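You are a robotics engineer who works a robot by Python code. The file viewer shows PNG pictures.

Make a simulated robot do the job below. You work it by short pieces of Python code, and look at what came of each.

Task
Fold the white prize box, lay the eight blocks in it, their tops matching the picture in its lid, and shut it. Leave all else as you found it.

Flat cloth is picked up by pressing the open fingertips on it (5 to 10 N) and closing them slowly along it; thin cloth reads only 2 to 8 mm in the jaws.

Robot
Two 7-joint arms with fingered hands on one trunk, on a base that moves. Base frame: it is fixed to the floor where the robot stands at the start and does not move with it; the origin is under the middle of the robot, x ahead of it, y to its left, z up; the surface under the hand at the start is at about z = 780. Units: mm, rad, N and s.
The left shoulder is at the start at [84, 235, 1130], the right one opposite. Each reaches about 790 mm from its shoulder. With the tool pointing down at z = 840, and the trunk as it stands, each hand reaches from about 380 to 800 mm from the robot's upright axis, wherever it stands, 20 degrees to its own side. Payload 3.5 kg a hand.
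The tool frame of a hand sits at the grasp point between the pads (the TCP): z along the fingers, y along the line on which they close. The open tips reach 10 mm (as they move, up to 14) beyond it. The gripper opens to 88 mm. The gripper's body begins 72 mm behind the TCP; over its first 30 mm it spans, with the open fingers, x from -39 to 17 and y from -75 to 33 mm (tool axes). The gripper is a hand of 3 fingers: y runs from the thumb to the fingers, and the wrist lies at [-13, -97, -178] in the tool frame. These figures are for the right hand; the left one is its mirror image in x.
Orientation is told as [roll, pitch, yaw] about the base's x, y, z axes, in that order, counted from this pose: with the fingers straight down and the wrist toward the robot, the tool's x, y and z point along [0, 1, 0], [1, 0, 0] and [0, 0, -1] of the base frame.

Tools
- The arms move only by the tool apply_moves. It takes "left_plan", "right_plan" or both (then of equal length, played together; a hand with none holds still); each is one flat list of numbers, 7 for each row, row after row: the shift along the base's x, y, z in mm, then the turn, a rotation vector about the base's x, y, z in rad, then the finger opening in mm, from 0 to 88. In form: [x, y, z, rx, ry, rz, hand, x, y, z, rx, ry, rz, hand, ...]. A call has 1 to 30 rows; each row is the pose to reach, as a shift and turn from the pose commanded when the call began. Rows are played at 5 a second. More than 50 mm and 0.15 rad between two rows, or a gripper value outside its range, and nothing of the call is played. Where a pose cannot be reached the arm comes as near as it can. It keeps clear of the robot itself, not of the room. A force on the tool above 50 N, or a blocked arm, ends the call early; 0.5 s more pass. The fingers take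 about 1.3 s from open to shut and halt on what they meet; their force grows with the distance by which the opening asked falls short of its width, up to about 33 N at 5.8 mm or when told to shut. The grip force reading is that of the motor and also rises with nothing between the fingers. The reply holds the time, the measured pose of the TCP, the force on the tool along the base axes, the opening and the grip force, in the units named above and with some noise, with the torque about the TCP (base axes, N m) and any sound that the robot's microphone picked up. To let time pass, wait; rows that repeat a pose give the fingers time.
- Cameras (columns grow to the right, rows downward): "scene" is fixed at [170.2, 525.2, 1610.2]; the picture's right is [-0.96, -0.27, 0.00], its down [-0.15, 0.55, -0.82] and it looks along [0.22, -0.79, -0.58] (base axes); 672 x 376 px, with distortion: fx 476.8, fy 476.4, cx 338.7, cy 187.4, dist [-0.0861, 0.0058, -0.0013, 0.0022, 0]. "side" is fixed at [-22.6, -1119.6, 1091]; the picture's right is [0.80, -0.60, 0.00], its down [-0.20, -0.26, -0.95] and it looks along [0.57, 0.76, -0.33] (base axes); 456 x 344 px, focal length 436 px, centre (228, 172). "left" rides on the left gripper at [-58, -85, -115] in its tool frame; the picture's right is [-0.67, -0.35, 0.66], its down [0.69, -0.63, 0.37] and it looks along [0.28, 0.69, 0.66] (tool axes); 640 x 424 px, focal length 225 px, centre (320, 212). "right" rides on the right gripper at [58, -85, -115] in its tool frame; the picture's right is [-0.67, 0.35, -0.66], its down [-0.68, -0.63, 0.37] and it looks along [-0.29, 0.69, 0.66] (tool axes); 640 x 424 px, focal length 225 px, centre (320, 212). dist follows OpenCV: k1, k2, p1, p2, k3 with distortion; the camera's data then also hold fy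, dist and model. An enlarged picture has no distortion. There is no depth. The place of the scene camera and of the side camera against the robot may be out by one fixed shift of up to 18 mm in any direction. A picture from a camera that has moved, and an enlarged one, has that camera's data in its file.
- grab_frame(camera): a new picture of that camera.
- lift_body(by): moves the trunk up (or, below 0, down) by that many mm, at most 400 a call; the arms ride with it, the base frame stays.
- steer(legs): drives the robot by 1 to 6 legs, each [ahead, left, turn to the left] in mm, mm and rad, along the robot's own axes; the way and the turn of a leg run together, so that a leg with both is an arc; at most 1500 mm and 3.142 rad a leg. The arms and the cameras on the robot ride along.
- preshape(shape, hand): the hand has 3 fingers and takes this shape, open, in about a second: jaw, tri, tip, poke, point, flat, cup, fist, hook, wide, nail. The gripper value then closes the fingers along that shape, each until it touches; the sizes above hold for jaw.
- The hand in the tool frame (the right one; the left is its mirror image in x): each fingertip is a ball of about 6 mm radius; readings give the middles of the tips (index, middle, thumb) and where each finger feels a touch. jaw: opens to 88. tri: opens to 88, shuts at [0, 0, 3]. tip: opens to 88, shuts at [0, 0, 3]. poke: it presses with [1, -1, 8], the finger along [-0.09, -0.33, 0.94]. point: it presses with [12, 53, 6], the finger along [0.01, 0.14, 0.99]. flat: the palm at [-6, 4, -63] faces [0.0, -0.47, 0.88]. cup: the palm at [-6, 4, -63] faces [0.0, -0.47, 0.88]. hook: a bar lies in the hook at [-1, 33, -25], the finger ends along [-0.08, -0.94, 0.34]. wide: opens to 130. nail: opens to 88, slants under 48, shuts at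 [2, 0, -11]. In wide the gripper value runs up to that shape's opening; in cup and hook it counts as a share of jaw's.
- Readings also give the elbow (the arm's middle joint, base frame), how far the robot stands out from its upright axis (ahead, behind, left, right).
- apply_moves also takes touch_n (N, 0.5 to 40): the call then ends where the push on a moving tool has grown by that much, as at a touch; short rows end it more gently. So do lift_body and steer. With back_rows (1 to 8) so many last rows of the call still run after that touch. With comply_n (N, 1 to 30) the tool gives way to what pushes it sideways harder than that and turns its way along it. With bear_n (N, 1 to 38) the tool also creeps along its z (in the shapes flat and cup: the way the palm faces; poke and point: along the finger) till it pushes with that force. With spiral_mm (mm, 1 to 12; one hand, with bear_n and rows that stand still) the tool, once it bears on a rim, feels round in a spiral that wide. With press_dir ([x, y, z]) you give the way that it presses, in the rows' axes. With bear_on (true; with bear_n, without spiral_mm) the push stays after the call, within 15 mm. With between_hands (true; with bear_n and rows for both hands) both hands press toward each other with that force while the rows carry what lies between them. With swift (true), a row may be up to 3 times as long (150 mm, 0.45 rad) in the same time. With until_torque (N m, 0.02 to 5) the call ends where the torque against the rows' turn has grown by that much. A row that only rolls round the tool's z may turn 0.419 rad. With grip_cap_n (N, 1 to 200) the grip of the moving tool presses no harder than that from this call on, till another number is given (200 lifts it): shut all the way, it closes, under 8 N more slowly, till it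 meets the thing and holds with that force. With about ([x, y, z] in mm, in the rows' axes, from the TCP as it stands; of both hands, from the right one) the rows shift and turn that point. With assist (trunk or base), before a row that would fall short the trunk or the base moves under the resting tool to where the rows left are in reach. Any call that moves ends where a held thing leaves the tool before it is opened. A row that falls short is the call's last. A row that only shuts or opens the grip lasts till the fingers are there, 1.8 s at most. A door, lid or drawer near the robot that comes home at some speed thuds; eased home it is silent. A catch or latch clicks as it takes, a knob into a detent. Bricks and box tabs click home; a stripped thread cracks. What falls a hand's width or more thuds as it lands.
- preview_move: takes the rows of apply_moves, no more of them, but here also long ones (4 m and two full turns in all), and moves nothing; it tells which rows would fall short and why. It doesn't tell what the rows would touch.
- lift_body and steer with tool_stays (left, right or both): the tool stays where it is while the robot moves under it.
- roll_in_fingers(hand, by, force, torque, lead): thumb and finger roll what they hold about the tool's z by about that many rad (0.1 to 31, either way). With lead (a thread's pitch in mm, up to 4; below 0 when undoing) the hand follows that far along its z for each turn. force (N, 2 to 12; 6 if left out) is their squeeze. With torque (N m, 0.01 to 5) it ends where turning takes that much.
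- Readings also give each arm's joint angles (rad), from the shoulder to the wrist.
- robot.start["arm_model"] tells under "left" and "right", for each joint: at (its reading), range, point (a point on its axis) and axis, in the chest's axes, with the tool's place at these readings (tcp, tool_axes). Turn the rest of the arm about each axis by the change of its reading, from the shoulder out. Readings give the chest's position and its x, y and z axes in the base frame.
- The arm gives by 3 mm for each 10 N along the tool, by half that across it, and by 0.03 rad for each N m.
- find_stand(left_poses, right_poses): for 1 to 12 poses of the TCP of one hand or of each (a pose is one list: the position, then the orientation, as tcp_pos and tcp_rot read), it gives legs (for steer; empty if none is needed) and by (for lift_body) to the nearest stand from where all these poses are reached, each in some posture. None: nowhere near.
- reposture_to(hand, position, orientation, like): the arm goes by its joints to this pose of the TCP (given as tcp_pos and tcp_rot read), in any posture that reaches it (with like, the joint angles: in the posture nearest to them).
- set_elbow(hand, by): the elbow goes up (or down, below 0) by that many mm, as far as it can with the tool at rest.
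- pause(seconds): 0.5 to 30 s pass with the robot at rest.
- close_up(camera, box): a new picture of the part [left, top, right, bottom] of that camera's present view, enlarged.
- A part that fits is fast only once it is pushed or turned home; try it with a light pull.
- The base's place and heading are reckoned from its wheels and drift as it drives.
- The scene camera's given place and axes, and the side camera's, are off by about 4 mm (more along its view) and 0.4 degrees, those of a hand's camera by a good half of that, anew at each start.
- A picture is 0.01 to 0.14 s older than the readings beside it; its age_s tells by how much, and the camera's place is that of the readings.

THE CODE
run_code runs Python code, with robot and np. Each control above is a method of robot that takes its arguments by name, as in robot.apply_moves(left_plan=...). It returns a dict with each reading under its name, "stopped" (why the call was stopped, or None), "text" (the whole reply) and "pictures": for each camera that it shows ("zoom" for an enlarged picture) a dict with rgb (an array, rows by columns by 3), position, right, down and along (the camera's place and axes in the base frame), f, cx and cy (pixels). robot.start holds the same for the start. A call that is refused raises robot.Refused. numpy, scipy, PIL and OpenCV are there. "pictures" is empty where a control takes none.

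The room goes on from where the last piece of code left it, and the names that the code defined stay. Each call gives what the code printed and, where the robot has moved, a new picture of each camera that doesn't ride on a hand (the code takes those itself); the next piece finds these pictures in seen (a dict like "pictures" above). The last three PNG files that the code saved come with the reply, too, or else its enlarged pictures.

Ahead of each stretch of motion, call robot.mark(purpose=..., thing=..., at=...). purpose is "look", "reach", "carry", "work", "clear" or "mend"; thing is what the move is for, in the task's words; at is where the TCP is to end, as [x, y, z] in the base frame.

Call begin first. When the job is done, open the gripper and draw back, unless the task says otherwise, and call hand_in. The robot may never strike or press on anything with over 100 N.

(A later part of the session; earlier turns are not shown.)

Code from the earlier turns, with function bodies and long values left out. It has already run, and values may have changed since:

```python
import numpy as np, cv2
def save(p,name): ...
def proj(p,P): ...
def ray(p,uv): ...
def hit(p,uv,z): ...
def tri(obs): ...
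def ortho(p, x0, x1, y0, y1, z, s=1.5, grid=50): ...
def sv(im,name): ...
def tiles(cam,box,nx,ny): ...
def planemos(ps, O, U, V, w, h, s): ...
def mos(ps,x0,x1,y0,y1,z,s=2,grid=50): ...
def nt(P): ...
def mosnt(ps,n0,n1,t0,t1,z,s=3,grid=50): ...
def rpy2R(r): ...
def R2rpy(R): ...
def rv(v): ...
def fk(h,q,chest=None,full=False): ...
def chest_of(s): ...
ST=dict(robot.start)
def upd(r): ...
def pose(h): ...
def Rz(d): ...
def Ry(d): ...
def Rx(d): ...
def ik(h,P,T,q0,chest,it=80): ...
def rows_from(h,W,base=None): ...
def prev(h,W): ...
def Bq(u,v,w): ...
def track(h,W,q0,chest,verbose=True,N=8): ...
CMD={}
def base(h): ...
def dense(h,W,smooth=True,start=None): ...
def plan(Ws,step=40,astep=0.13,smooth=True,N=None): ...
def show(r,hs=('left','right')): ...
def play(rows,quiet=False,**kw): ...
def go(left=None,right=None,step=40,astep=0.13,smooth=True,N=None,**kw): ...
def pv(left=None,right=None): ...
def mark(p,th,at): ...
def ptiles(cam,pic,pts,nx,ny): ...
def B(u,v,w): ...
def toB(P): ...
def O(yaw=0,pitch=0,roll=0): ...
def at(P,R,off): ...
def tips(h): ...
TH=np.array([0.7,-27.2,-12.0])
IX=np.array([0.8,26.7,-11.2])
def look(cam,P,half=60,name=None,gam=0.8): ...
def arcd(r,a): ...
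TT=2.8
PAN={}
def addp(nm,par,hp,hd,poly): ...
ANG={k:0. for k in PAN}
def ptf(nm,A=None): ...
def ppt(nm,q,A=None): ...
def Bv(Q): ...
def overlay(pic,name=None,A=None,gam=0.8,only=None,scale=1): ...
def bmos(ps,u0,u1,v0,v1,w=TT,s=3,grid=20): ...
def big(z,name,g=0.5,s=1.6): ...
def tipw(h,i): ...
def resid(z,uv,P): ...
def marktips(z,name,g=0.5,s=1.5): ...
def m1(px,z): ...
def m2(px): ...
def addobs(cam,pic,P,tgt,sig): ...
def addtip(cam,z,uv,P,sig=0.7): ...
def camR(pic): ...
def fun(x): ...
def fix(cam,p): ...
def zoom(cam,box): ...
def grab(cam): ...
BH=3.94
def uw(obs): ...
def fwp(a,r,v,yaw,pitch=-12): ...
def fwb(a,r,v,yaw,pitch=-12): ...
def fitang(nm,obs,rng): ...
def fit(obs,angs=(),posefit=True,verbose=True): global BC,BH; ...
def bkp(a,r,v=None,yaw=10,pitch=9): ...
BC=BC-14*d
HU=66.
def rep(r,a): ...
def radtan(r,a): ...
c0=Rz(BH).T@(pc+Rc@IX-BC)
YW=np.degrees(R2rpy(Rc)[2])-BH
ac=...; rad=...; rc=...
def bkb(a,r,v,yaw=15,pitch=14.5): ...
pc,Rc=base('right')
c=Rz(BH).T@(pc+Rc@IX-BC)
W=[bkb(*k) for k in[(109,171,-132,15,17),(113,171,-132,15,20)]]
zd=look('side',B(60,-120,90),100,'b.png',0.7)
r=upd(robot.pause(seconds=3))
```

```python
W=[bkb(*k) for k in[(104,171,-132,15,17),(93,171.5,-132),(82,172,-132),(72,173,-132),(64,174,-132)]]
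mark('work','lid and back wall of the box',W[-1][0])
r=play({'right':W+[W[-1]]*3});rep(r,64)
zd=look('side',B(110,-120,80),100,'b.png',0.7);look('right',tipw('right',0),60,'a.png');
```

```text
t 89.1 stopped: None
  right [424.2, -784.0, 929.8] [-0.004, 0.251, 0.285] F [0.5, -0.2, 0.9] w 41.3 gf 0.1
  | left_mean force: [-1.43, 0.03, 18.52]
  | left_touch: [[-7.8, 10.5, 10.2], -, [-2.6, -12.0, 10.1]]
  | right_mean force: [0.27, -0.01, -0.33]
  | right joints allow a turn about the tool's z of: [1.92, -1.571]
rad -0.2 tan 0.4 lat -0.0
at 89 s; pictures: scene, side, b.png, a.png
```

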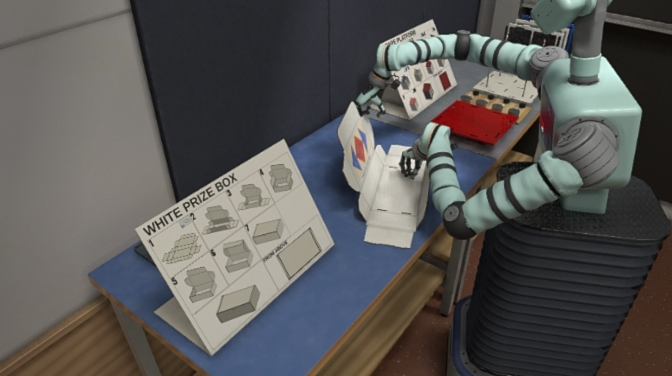

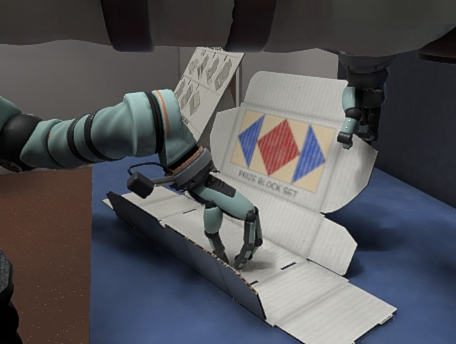

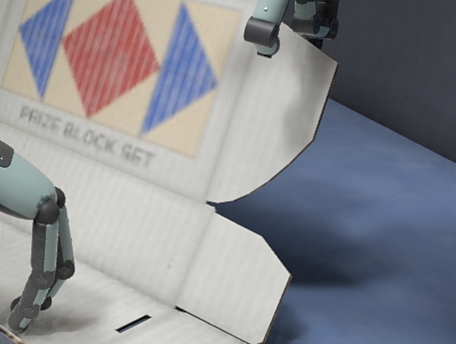

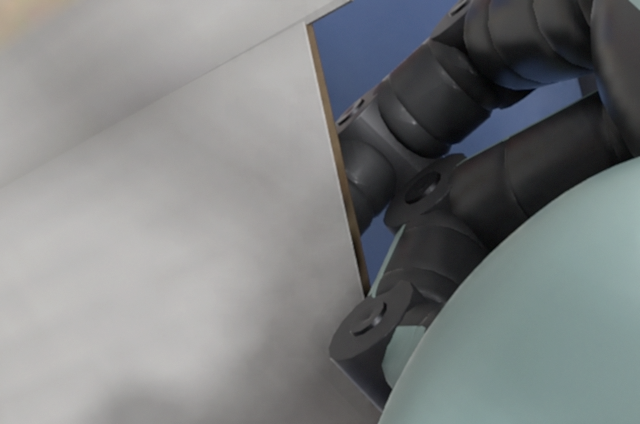

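```python
fit([(zd,'beR',(115,-181.5),(291,276)),(zd,'beR',(128.3,-156),(261,237)),(zd,'back',(133.5,-119.5),(215,207)),(zd,'wingR',(234,-167.5),(336,63)),(zd,'wingR',(189,-167.6),(315,138))],angs=['back','lid','wingR'],posefit=False)
pl,Rl=base('left')
WL=[(pl+[0,0,14],Rl,6),(B(-3,60,30),O(-50),20),(B(0,190,30),O(-28),84),(B(2,215,24),O(-22),88),(B(2,215,15),O(-22),88)]
WR=[bkb(*k) for k in[(75,173,-132),(87,172,-132),(100,171,-132),(112,171,-132,15,20),(124,171,-132,16,26),(134,171,-132,17,31),(140,171,-132,18,34),(145,171,-132,18,35)]]
print(pv(WL,WR))
mark('reach','left side flap of the box, to hold it down',WL[-1][0])
go(left=WL)
mark('work','hold the box blank down',B(2,215,11))
r=upd(robot.apply_moves(left_plan=[0,0,0,0,0,0,88]*3,bear_n=18,bear_on=True));CMD.pop('left',None);show(r);print(tips('left'))
overlay(grab('side'),'a.png',scale=2);overlay(grab('left'),'b.png',scale=1.5);
```

```text
[ 301.7 -645.3  780. ] 1.41 {'back': np.float64(60.2), 'lid': np.float64(16.8), 'wingR': np.float64(-14.6)} res [0.9 0.4 0.3 0.7 1.4]
['every row is in reach', 'every row is in reach']
t 91.3 stopped: None
  left [298.9, -430.3, 792.8] [0.001, -0.005, -0.362] F [-2.5, 1.5, 10.9] w 74.6 gf 0.1
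  | left_touch: [-, [7.8, 41.2, 9.0], -]
  | left joints allow a turn about the tool's z of: [4.887, -1.745]
t 92.7 stopped: None
  left [300.4, -430.3, 788.3] [0.005, -0.021, -0.361] F [1.4, 0.2, 17.5] w 85.1 gf 0.1
  right [424.6, -784.2, 929.4] [-0.002, 0.251, 0.285] F [0.7, 0.2, 0.4] w 41.6 gf 0.1
  | left_mean force: [-0.25, 1.08, 13.41]
  | left_touch: [[-4.8, 49.8, 6.7], [7.9, 61.3, 7.3], [0.0, -52.2, 3.8]]
  | right_mean force: [0.19, -0.25, 0.24]
  | left joints allow a turn about the tool's z of: [4.887, -1.745]
[[ 46.9 191.6   7.1]
 [ 60.6 202.2   8.5]
 [-45.2 235.3   6.8]]
at 93 s; pictures: scene, side, a.png, b.png
```

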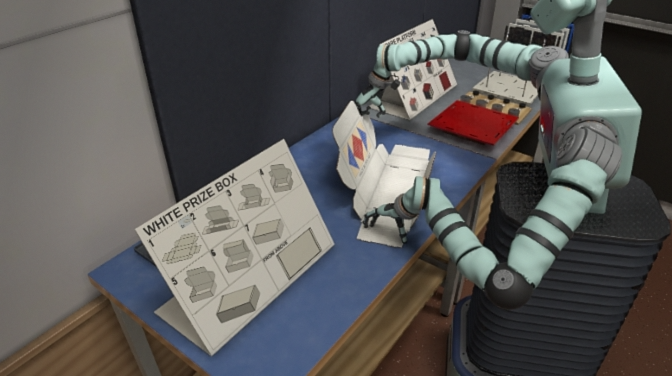

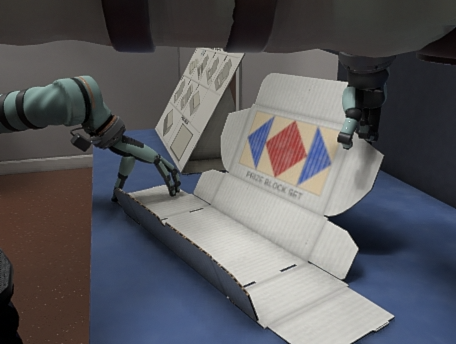

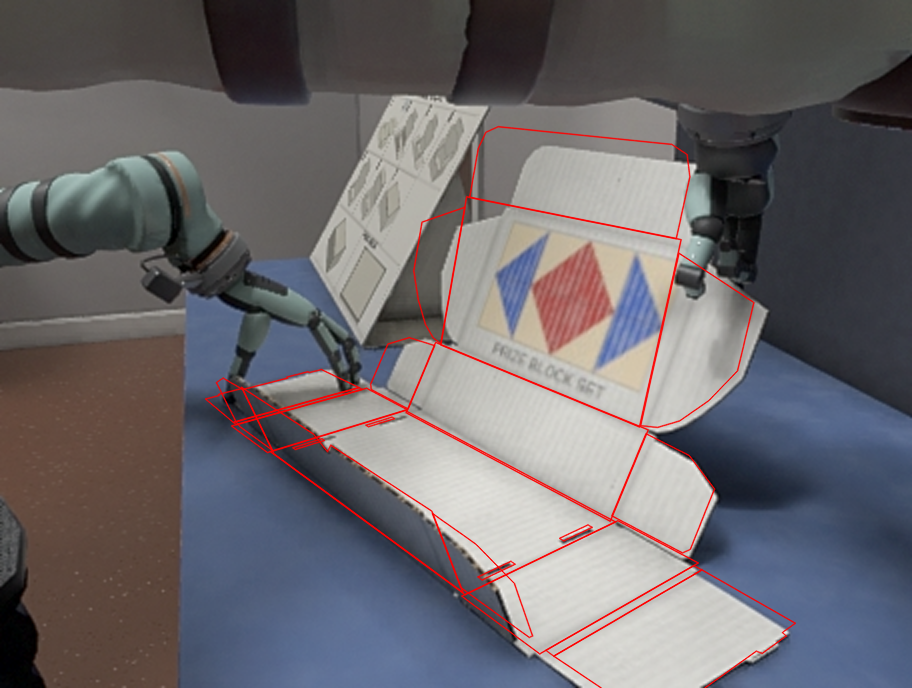

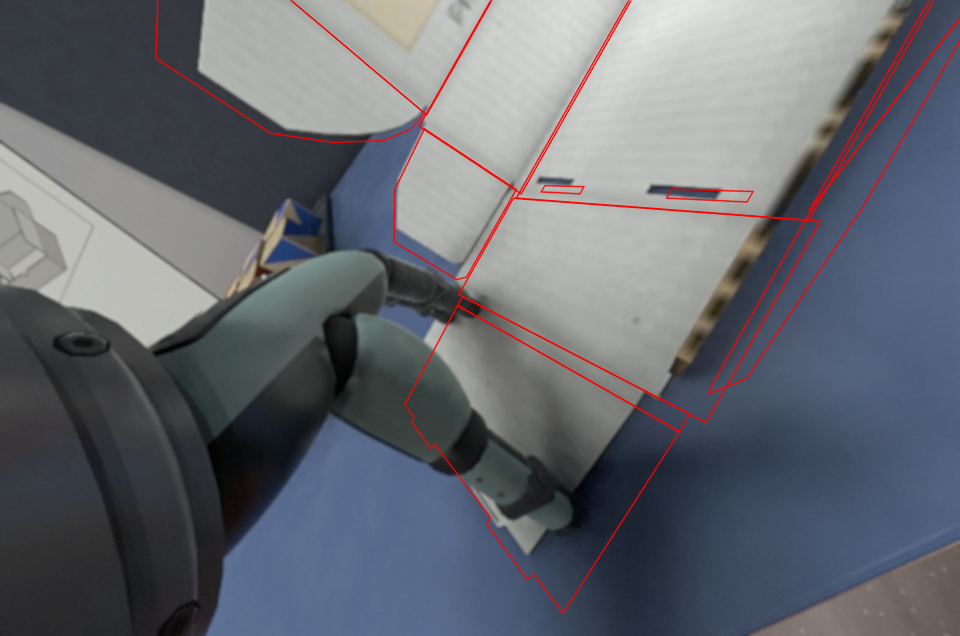

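```python
Lg=grab('left');Dg=grab('side');k=1/1.5
fit([(Lg,'base',(35,115.5),(555*k,181*k)),(Lg,'base',(-35,115.5),(685*k,191*k)),(Lg,'inL',(-61,260),(527*k,554*k)),(Dg,'base',(35,-115.5),(575/2,538/2)),(Dg,'inR',(61,-260),(788/2,632/2)),(Dg,'wingR',(234,-167.5),(768/2,309/2)),(Dg,'beR',(115,-181.5),(718/2,501/2)),(Lg,'wingL',(234,167.5),(199*k,70*k))],angs=['back','lid','wingR'])
print(tips('left'),tips('right'))
overlay(Dg,'a.png',scale=2);overlay(look('left',tipw('left',2),90),'b.png',scale=1.5);overlay(look('scene',B(0,120,20),70),'c.png',scale=1.5);
```

```text
[ 304.  -648.2  780. ] -1.95 {'back': np.float64(59.1), 'lid': np.float64(4.8), 'wingR': np.float64(5.4)} res [0.7 0.8 2.7 0.6 3.7 1.7 1.7 0.2]
[[ 33.2 196.8   7.1]
 [ 46.3 208.2   8.5]
 [-61.3 235.    6.8]] [[ 151.4 -122.7  153.8]
 [ 134.4 -136.   188.9]
 [ 102.7 -138.4  168. ]]
at 93 s; pictures: a.png, b.png, c.png
```

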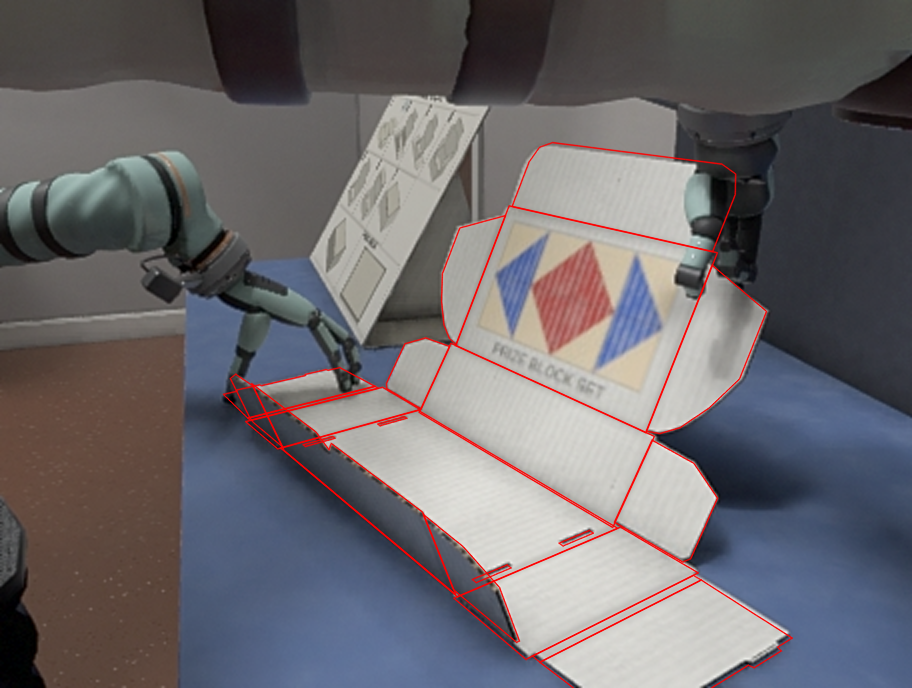

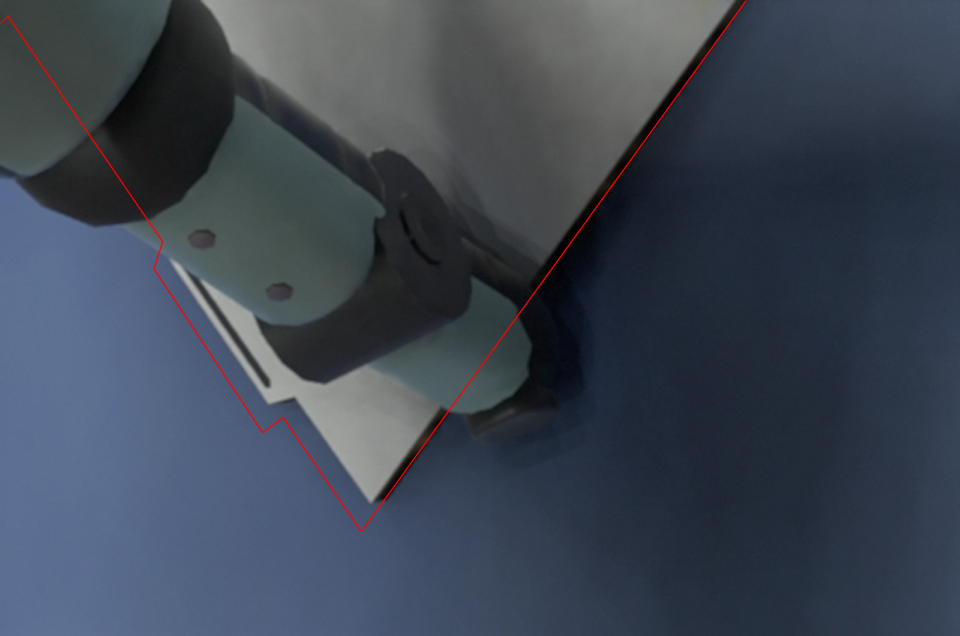

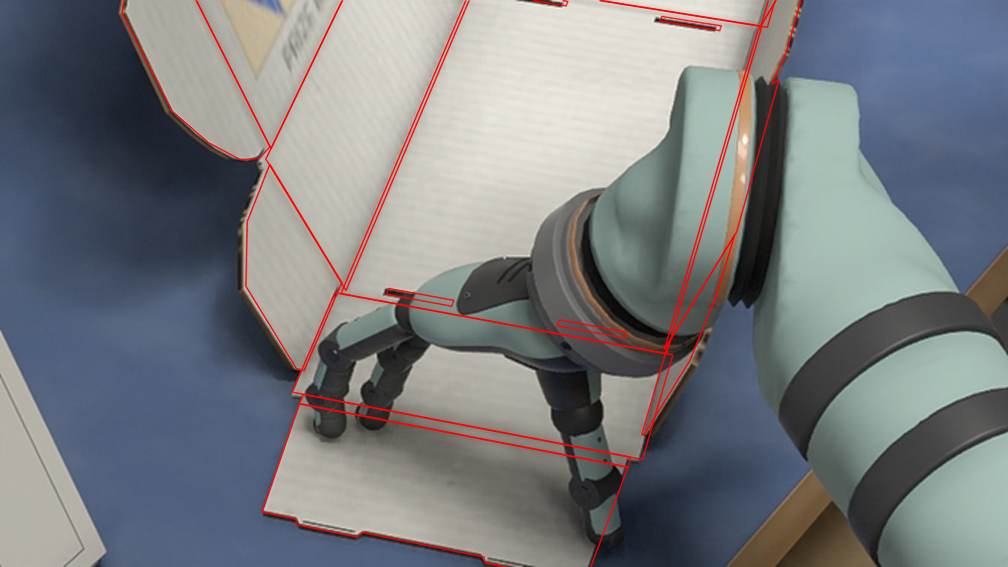

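```python
d=Rz(BH)@np.array([1.,0,0])
pc,Rc=base('right')
hop=[(at(B(166,-135,165),O(15,14.5),IX),O(15,14.5),40),(at(B(200,-135,235),O(12,12),IX),O(12,12),40),(at(B(205,-70,256),O(8,12),IX),O(8,12),40),(at(B(200,-20,250),O(5,12),IX),O(5,12),40),(at(B(193,-20,222),O(5,12),IX),O(5,12),40)]
arc=[bkb(*k) for k in[(66,249,-20,5,12),(78,248,-20,5,13),(90,247,-20,5,14),(102,247,-20,6,16),(114,247,-20,8,22),(126,247,-20,10,28),(136,247,-20,12,33),(147,247,-20,14,38)]]
print(pv(None,hop+arc))
track('right',hop+arc,ST['right_joint angles'],chest_of(ST),N=3);
print(ppt('tuck',(324.5,0,0)),ppt('tuck',(264,-108,0)),ppt('wingR',(247,-135,0)))
```

```text
['every row is in reach']
[ 438. -796.  941.] [ 1.43  1.04 -1.08  1.54  1.77 -1.56  1.1 ] err0.000 elbow [  182. -1014.  1122.]
[ 471. -796. 1010.] [ 1.57  0.99 -1.06  1.37  1.85 -1.66  1.09] err0.000 elbow [ 194. -993. 1152.]
[ 478. -729. 1031.] [ 1.69  0.83 -1.11  1.26  1.85 -1.73  1.27] err0.000 elbow [ 216. -940. 1169.]
[ 475. -677. 1025.] [ 1.74  0.71 -1.16  1.21  1.83 -1.75  1.41] err0.000 elbow [ 226. -902. 1171.]
[ 468. -677.  997.] [ 1.69  0.72 -1.18  1.28  1.78 -1.7   1.44] err0.001 elbow [ 226. -910. 1157.]
[ 449. -676. 1001.] [ 1.7   0.77 -1.18  1.39  1.8  -1.73  1.52] err0.000 elbow [ 223. -922. 1162.]
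[ 400. -675. 1018.] [ 1.74  0.86 -1.2   1.61  1.9  -1.8   1.69] err0.000 elbow [ 214. -943. 1180.]
[ 348. -673. 1024.] [ 1.78  0.93 -1.23  1.82  1.98 -1.84  1.86] err0.000 elbow [ 204. -959. 1196.]
[ 297. -672. 1021.] [ 1.81  0.98 -1.25  1.99  2.05 -1.85  1.99] err0.000 elbow [ 197. -969. 1207.]
[ 247. -671. 1010.] [ 1.82  0.99 -1.26  2.1   2.15 -1.84  2.05] err0.000 elbow [ 195. -972. 1210.]
[ 202. -671.  988.] [ 1.8   0.98 -1.29  2.2   2.2  -1.81  2.09] err0.000 elbow [ 198. -970. 1203.]
[ 169. -670.  964.] [ 1.75  0.95 -1.31  2.25  2.2  -1.78  2.11] err0.001 elbow [ 203. -966. 1188.]
[ 139. -670.  930.] [ 1.67  0.89 -1.35  2.29  2.16 -1.75  2.12] err0.000 elbow [ 210. -959. 1162.]
[185.97195736   0.         230.21703903] [ 159.34393713 -108.          175.89210425] [ 149.73260688 -135.02033154  161.67083906]
at 93 s; pictures: scene, side
```

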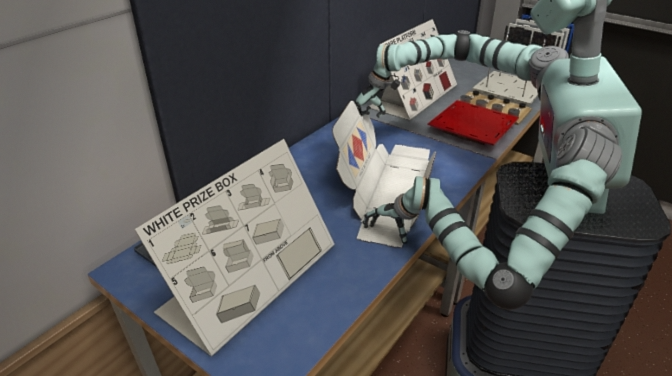

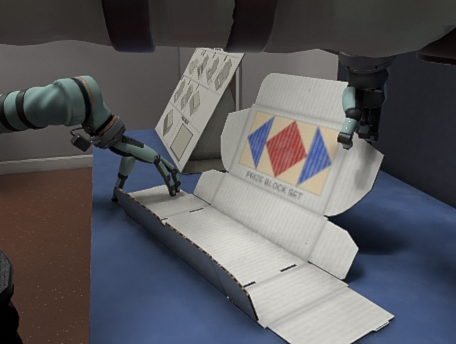

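```python
mark('reach','top edge of the lid',hop[3][0])
go(right=hop[:4])
Dg=grab('side');overlay(Dg,'a.png',scale=2);overlay(grab('right'),'b.png',scale=1.5);
```

```text
t 94.4 stopped: None
  right [474.1, -677.0, 1023.6] [-0.002, 0.209, 0.048] F [0.4, 0.1, 0.9] w 41.7 gf 0.0
  | left_touch: [-, [8.3, 50.4, 9.7], [0.4, -46.7, 7.4]]
  | right joints allow a turn about the tool's z of: [1.047, -1.396]
at 96 s; pictures: scene, side, a.png, b.png
```

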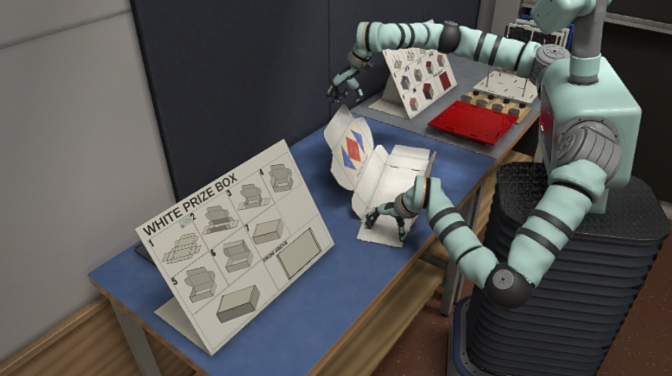

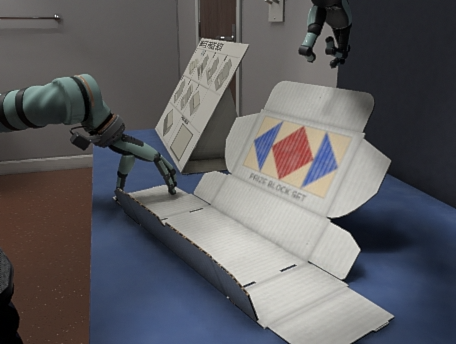

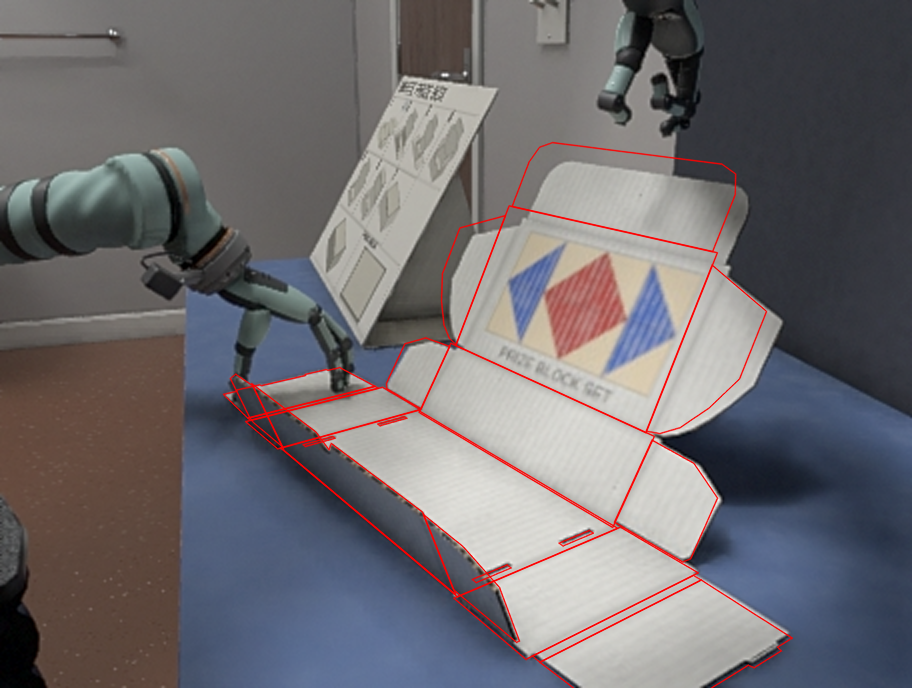

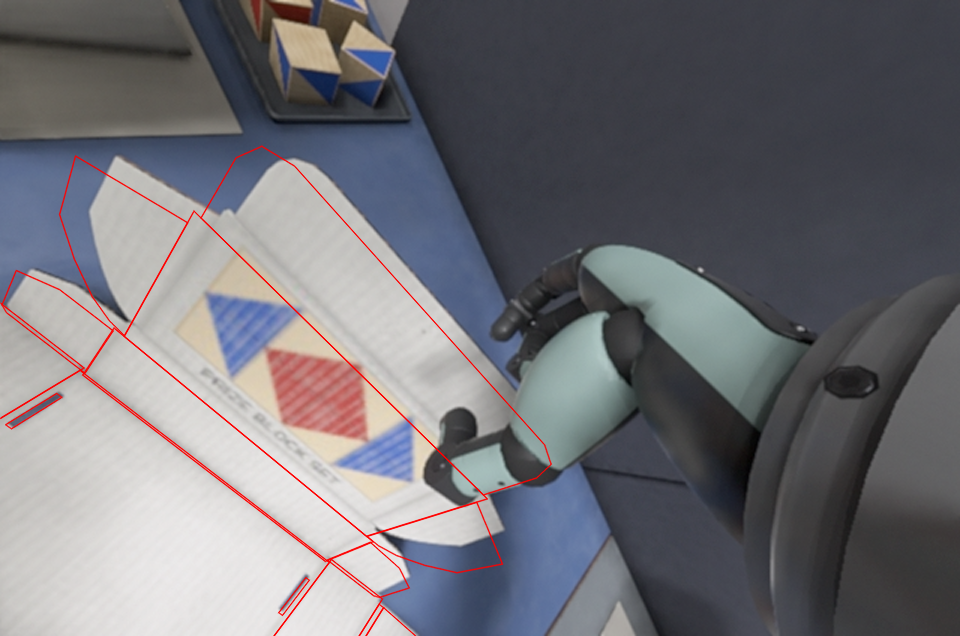

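```python
Rg=grab('right');k=1/1.5
fit([(Dg,'wingR',(234,-167.5),(783/2,320/2)),(Dg,'beR',(115,-181.5),(722/2,502/2)),(Dg,'lid',(263,-112),(730/2,267/2)),(Rg,'wingL',(234,167.5),(117*k,155*k)),(Rg,'lid',(263,112),(222*k,210*k)),(Rg,'beL',(115,181.5),(29*k,269*k)),(Rg,'wingR',(234,-167.5),(502*k,531*k))],angs=['back','lid','wingR'],posefit=False)
E=ppt('tuck',(324.5,0,0));print(E,np.degrees(np.arctan2(E[2],E[0]-66)))
a_=np.degrees(np.arctan2(E[2],E[0]-66))
hop2=[(at(B(E[0]+20,-20,E[2]+12),O(5,10),IX),O(5,10),40),(at(B(E[0]+13,-20,E[2]-9),O(5,10),IX),O(5,10),40)]
arc=[bkb(*k) for k in[(a_+4,250,-20,5,10),(68,249,-20,5,12),(78,248,-20,5,13),(90,247,-20,5,14),(102,247,-20,6,16),(114,247,-20,8,22),(126,247,-20,10,28),(136,247,-20,12,33)]]
print(pv(None,hop2+arc))
```

```text
[ 304.  -648.2  780. ] -1.95 {'back': np.float64(51.6), 'lid': np.float64(8.4), 'wingR': np.float64(-0.4)} res [1.8 0.9 1.9 1.6 2.1 1.1 3.8]
[204.70211693   0.         218.97535182] 57.64924606640359
['every row is in reach']
at 99 s; pictures: scene, side
```

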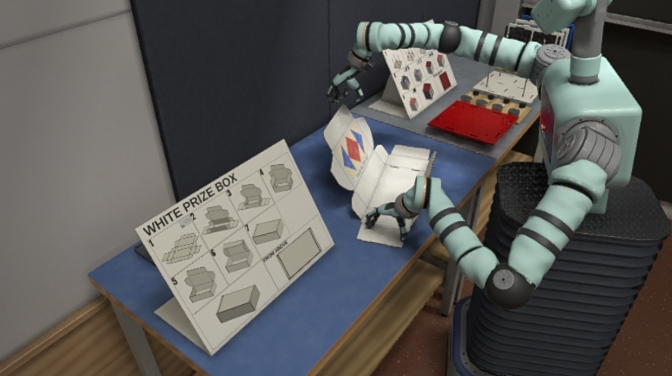

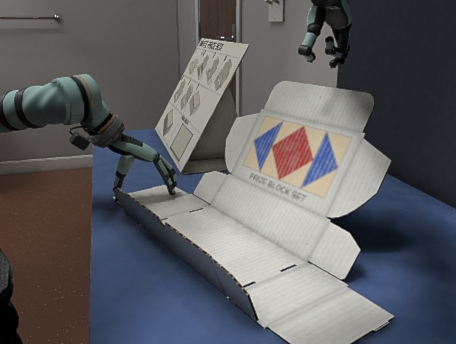

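```python
mark('work','lid and back wall of the box',arc[-1][0])
r=go(right=hop2+arc,step=24,touch_n=None) if False else go(right=hop2+arc,step=26)
rep(r,136)
Dg=grab('side');ANG.update(back=124,lid=16,wingR=0);overlay(Dg,'a.png',scale=2);overlay(look('scene',B(0,40,50),80),'b.png',scale=1.5);
```

```text
t 103.7 stopped: None
  right [168.3, -670.9, 962.6] [-0.006, 0.57, 0.169] F [-0.2, -0.1, 0.9] w 41.0 gf 0.1
  | left_touch: [-, [7.5, 51.7, 10.1], [-1.1, -49.9, 7.3]]
  | right_touch: [[2.7, 22.9, -4.4], -, -]
  | right joints allow a turn about the tool's z of: [1.222, -1.92]
rad 0.8 tan 0.5 lat -0.1
at 106 s; pictures: scene, side, a.png, b.png
```

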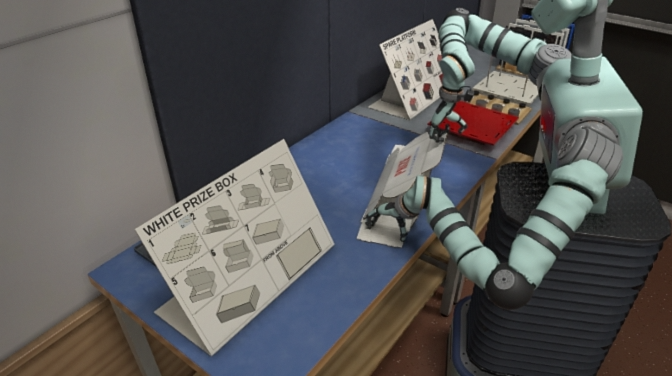

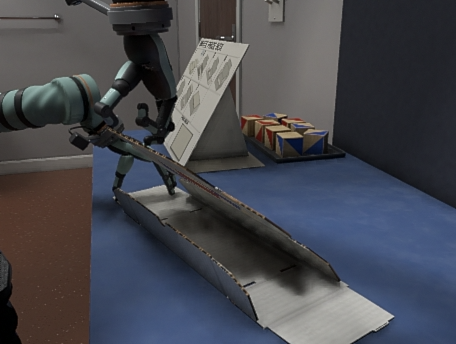

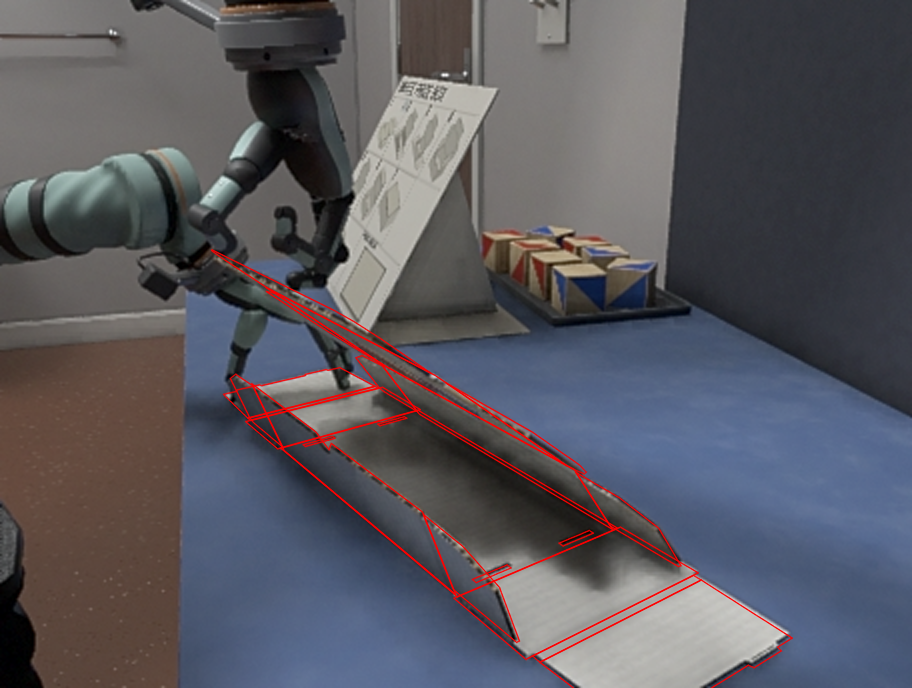

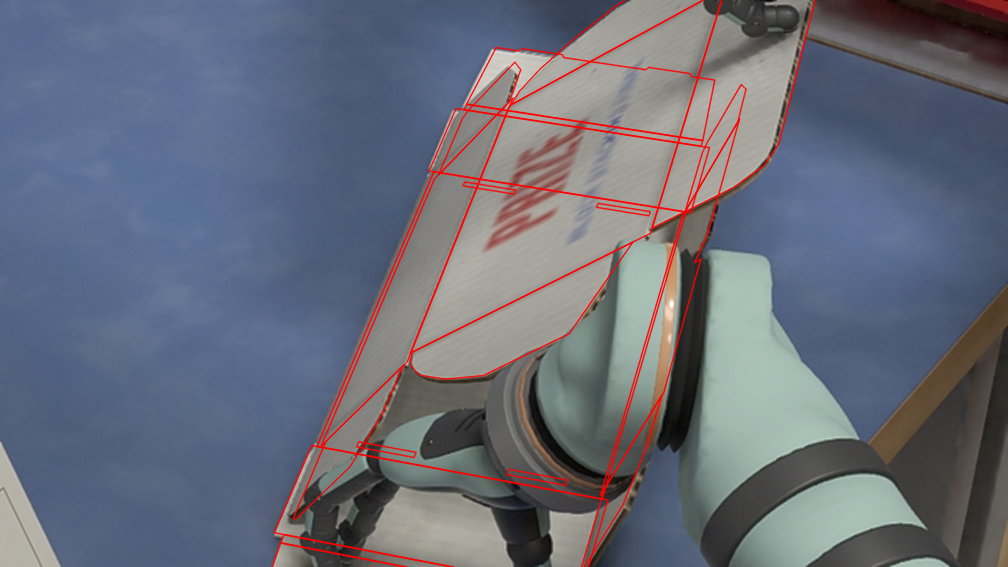

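```python
print(toB(grab('left')['position']),[ppt('wingL',q,dict(ANG,back=136,lid=17)).round() for q in[(234,167.5,0),(255,112,0)]])
W=[bkb(*k) for k in[(142,247,-20,13,36),(146,247,-20,14,38),(149.5,247,-20,14,39)]]
mark('work','lid and back wall of the box',W[-1][0])
r=play({'right':W+[W[-1]]*2});rep(r,149.5)
Dg=grab('side');ANG.update(back=136,lid=18);overlay(Dg,'a.png',scale=2);overlay(look('scene',B(0,40,50),80),'b.png',scale=1.5);
```

```text
[-111.9  192.2  121.1] [array([-71., 168.,  95.]), array([-90., 112., 105.])]
t 109.5 stopped: None
  right [133.0, -669.2, 919.8] [-0.009, 0.679, 0.2] F [0.4, -1.4, 1.3] w 41.4 gf 0.0
  | left_mean force: [-2.96, 0.56, 17.52]
  | left_touch: [-, [7.8, 52.1, 9.1], [-0.9, -49.4, 6.6]]
  | right_mean force: [0.6, 0.01, 0.79]
  | right_touch: [[2.8, 30.0, -4.8], -, -]
  | right joints allow a turn about the tool's z of: [1.222, -1.92]
rad -0.1 tan 1.0 lat 0.0
at 112 s; pictures: scene, side, a.png, b.png
```

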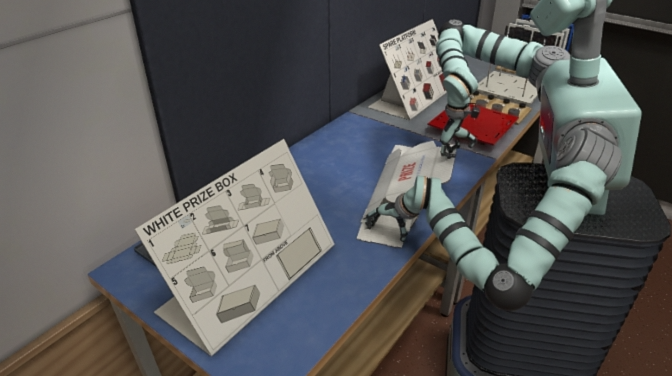

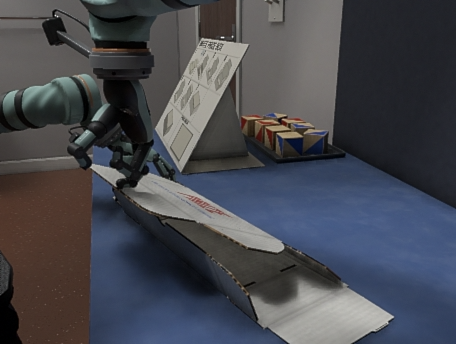

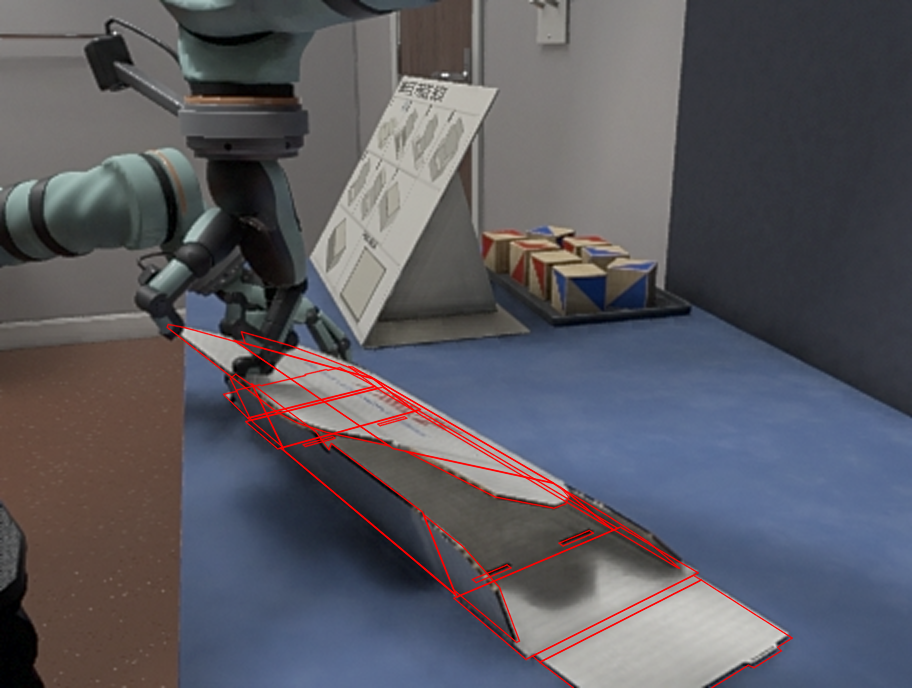

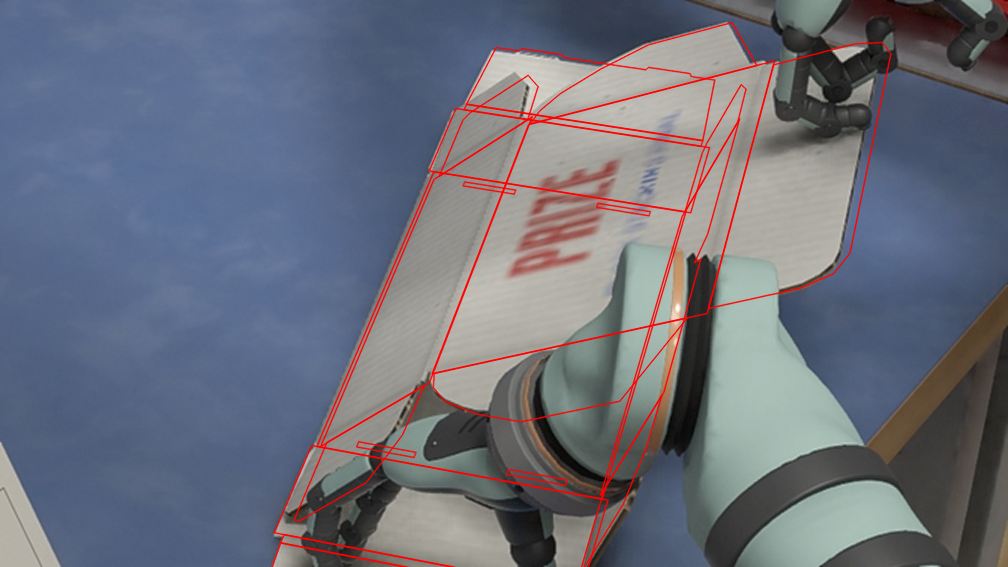

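```python
W=[bkb(*k) for k in[(144,244,-20,13,36),(134,244,-20,12,32),(122,245,-20,10,27),(110,246,-20,8,21),(98,247,-20,6,16),(87,248,-20,5,14),(77,250,-20,5,12),(70,254,-20,5,12)]]
W+=[(at(B(168,-35,262),O(5,8),IX),O(5,8),40),(at(B(150,-110,290),O(15,0),IX),O(15,0),40)]
mark('clear','lid of the box',W[-1][0])
r=go(right=W,step=36)
Dg=grab('side');ANG.update(back=67,lid=12);overlay(Dg,'a.png',scale=2);Rg=grab('right');overlay(Rg,'b.png',scale=1.5);
```

```text
t 115.4 stopped: None
  right [423.5, -770.4, 1058.2] [-0.006, -0.001, 0.218] F [-0.2, -0.4, -0.6] w 41.3 gf 0.1
  | left_touch: [-, [8.1, 53.4, 9.9], [0.9, -50.1, 6.4]]
  | right joints allow a turn about the tool's z of: [1.745, -1.745]
at 117 s; pictures: scene, side, a.png, b.png
```

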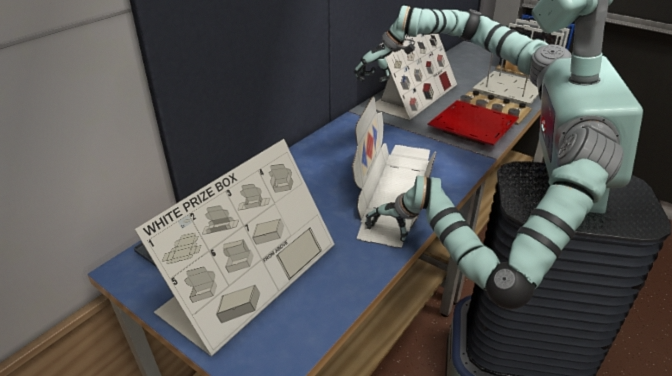

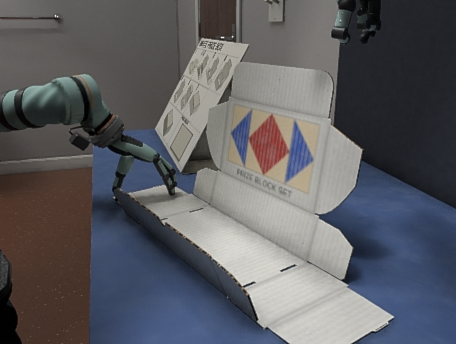

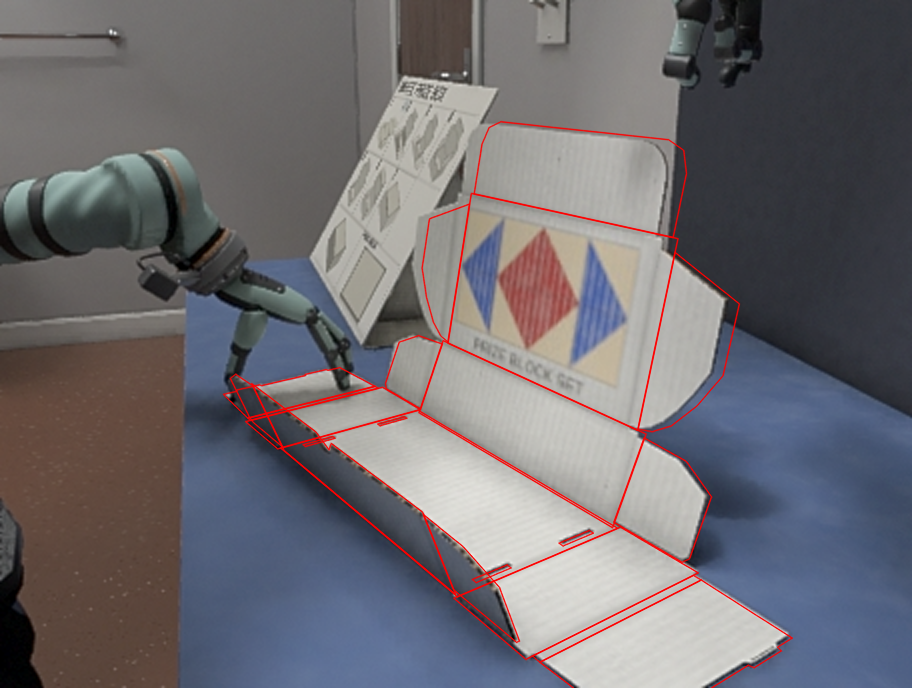

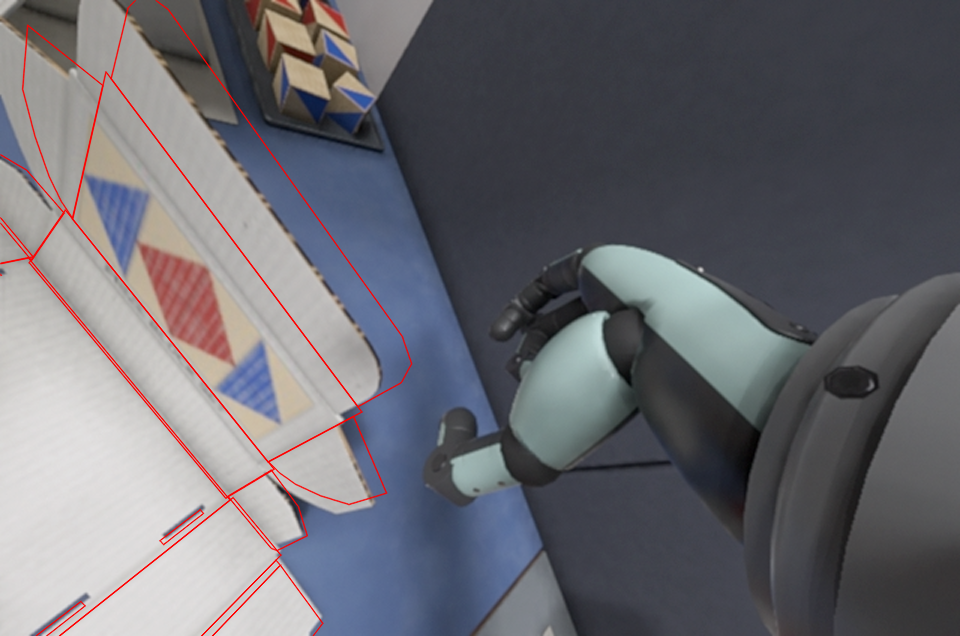

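```python
k=1/1.5
fit([(Dg,'wingR',(234,-167.5),(724/2,297/2)),(Dg,'beR',(115,-181.5),(709/2,496/2)),(Dg,'lid',(263,-112),(667/2,239/2)),(Rg,'lid',(263,112),(73*k,70*k)),(Rg,'wingR',(234,-167.5),(372*k,505*k)),(Rg,'base',(35,-115.5),(183*k,521*k)),(Dg,'base',(35,-115.5),(576/2,538/2)),(Dg,'inR',(61,-258.5),(788/2,633/2))],angs=['back','lid','wingR'])
def handpts(h,shape,g):
    def seg(a,b,ra,rb,nm):
        a=np.array(a,float);b=np.array(b,float);n_=max(2,int(np.linalg.norm(b-a)/5)+1)
        return [(a+(b-a)*s,ra+(rb-ra)*s,nm) for s in np.linspace(0,1,n_)]
    def chain(pts,nm):
        o=[]
        for i in range(len(pts)-1): o+=seg(pts[i][:3],pts[i+1][:3],pts[i][3],pts[i+1][3],nm+str(i))
        return o
    if shape=='nail':
        e=(g-40)/2
        th=[(.7,-27-e,-12,6),(0,-45-e,-19,7.5),(-3,-35-e/2,-47,10),(-8,-27,-78,14)]
        ix=[(.8,27+e,-11,6),(3,43+e,-17,6),(6,51+e*.7,-38,7),(8,33,-68,9)]
        md=[(-7,-3,-40,6),(-8,7,-25,6),(-9,32,-25,7.5),(-9,28,-68,9)]
    else:
        s=g/88;y=g/2+6;b=4*np.sin(np.pi*min(s,1))*0+0
        th=[(0,-y,2,6),(0,-y-10*(1-s),-17,7.5),(-3,-25-15*s,-47,10),(-8,-27,-78,14)]
        ix=[(5,y,3,6),(6,y+14-10*s,-11-4*s,6),(7,y+27-22*s,-33-4*s,7),(8,33,-68,9)]
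        md=[(-9,y,3,6),(-9,y+14-10*s,-11-4*s,6),(-9,y+27-22*s,-33-4*s,7),(-9,30,-68,9)]
    o=chain(th,'th')+chain(ix,'ix')+chain(md,'md')
    for x_ in(-11,7): o+=seg((x_,26,-72),(x_-5,-40,-104),11,18,'palm')
    o+=seg((-13,-66,-138),(-13,-97,-178),42,48,'wrist')+[(np.array([62,-92,-122.]),21,'cam')]
    P=np.array([q[0] for q in o]);
    if h=='left':P[:,0]*=-1
    return P,np.array([q[1] for q in o]),[q[2] for q in o]
def polydist(Q,poly):
    # Q in panel flat coordinates
    p2=poly[:,:2].astype(np.float32).reshape(-1,1,2)
    dd=np.array([max(0,-cv2.pointPolygonTest(p2,(float(q[0]),float(q[1])),True)) for q in Q])
    return np.hypot(dd,np.maximum(0,np.abs(Q[:,2]-TT/2)-TT/2))
def clear(h,shape,w,A=None,skip=(),thr=8):
    P,R,g=w;pts,rad,nm=handpts(h,shape,g);Q=((pts@R.T+P)-BC)@Rz(BH);out={}
    for k in PAN:
        if k in skip: continue
        Rp,pp=ptf(k,A);dd=polydist((Q-pp)@Rp,PAN[k][3])-rad
        for i in np.where(dd<thr)[0]:
            key=(k,nm[i]);out[key]=min(out.get(key,99),round(float(dd[i])))
    dd=Q[:,2]-rad
    for i in np.where(dd<thr)[0]:
        key=('table',nm[i]);out[key]=min(out.get(key,99),round(float(dd[i])))
    return {a+'/'+b:v for (a,b),v in out.items()}
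def earpt(nm,e,a,b,off=6.2):
    s=-1 if nm[-1]=='R' else 1;f=-1 if nm[0]=='f' else 1
    return ppt(nm,(f*(66+a),s*(118.5+b),-off),dict(ANG,**{nm:e}))
def earW(nm,spec,tip,g=40):
    return [(at(Bv(earpt(nm,e,a,b,off)),O(yaw,pitch),tip),O(yaw,pitch),g) for e,a,b,off,yaw,pitch in spec]
SB=[(0,42,50,16,130,-15),(10,42,50,6.2,128,-15),(30,42,50,6.2,118,-15),(50,42,50,6.2,105,-15),(70,42,50,6.2,95,-15),(90,42,50,6.2,90,-15),(110,42,50,6.2,82,-15),(133,42,50,6.2,75,-15)]
WB=earW('beR',SB,TH)
for s,w in zip(SB,WB): print(s[0],toB(w[0]+w[1]@TH),clear('right','nail',w,dict(ANG,beR=s[0])))
SF=[(0,42,50,16,35,-15),(10,42,50,6.2,38,-15),(30,42,50,6.2,48,-15),(50,42,50,6.2,62,-15),(70,42,50,6.2,76,-15),(90,42,50,6.2,88,-15),(110,42,50,6.2,98,-15),(133,42,50,6.2,105,-15)]
WF=earW('feR',SF,TH)
for s,w in zip(SF,WF): print(s[0],toB(w[0]+w[1]@TH),clear('right','nail',w,dict(ANG,feR=s[0],beR=70)))
```

```text
[ 303.5 -647.2  780. ] -1.22 {'back': np.float64(69.5), 'lid': np.float64(12.4), 'wingR': np.float64(5.6)} res [2.9 0.9 0.8 2.9 0.6 1.8 1.  1.1]
0 [  97.  -168.5   34.7] {'back/md1': 7, 'beR/md0': -6, 'beR/md1': -6, 'wingR/md2': 3, 'wingR/palm': -12}
10 [  79.6 -169.1   41.2] {'beR/th0': 0, 'beR/md0': 6, 'beR/md1': 8, 'wingR/th2': 2, 'wingR/palm': -14}
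30 [  63.4 -165.6   47.2] {'beR/th0': 0, 'wingR/th2': 3, 'wingR/palm': -7}
50 [  49.4 -156.5   52.4] {'beR/th0': 0, 'wingR/palm': 6}
70 [  39.1 -142.7   56.3] {'beR/th0': 0}
90 [  33.9 -126.1   58.2] {'beR/th0': 0}
110 [  34.2 -108.5   58.1] {'beR/th0': 0}
133 [ 41.6 -90.   55.4] {'beR/th0': 0}
0 [ -96.5 -168.5   35.1] {'feR/md0': 6}
10 [ -79.  -169.1   41.4] {'feR/th0': 0}
30 [ -62.7 -165.6   47.1] {'feR/th0': 0}
50 [ -48.6 -156.5   52.2] {'feR/th0': 0}
70 [ -38.3 -142.7   55.9] {'feR/th0': 0}
90 [ -33.  -126.1   57.7] {'feR/th0': 0}
110 [ -33.4 -108.5   57.6] {'feR/th0': 0}
133 [-40.8 -90.   55. ] {'feR/th0': 0}
at 117 s; pictures: none, as the robot has not moved
```

```python
def earW(nm,spec,tip,g=40):
    return [(at(Bv(earpt(nm,e,a,b,off)),O(*ypr),tip),O(*ypr),g) for e,a,b,off,*ypr in spec]
res=[]
for yaw in (80,95,110):
  for pitch in (-25,-35,-45):
    for roll in (-25,-15,0,15,25):
        m=99
        for e,off in((0,15),(8,6.2),(30,6.2)):
            w=earW('beR',[(e,40,53,off,yaw,pitch,roll)],TH)[0];c=clear('right','nail',w,dict(ANG,beR=e),thr=20);c.pop('beR/th0',None)
            m=min([m]+list(c.values()))
        res.append((m,yaw,pitch,roll))
print(sorted(res)[::-1][:12])
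```

```text
[(-4, 110, -25, -25), (-6, 110, -35, -25), (-6, 110, -45, 0), (-6, 95, -45, -15), (-6, 80, -45, 15), (-7, 110, -45, -25), (-7, 80, -45, -25), (-8, 110, -45, -15), (-8, 95, -25, -25), (-8, 95, -35, -25), (-8, 95, -45, 0), (-8, 95, -45, -25)]
at 117 s; pictures: none, as the robot has not moved
```

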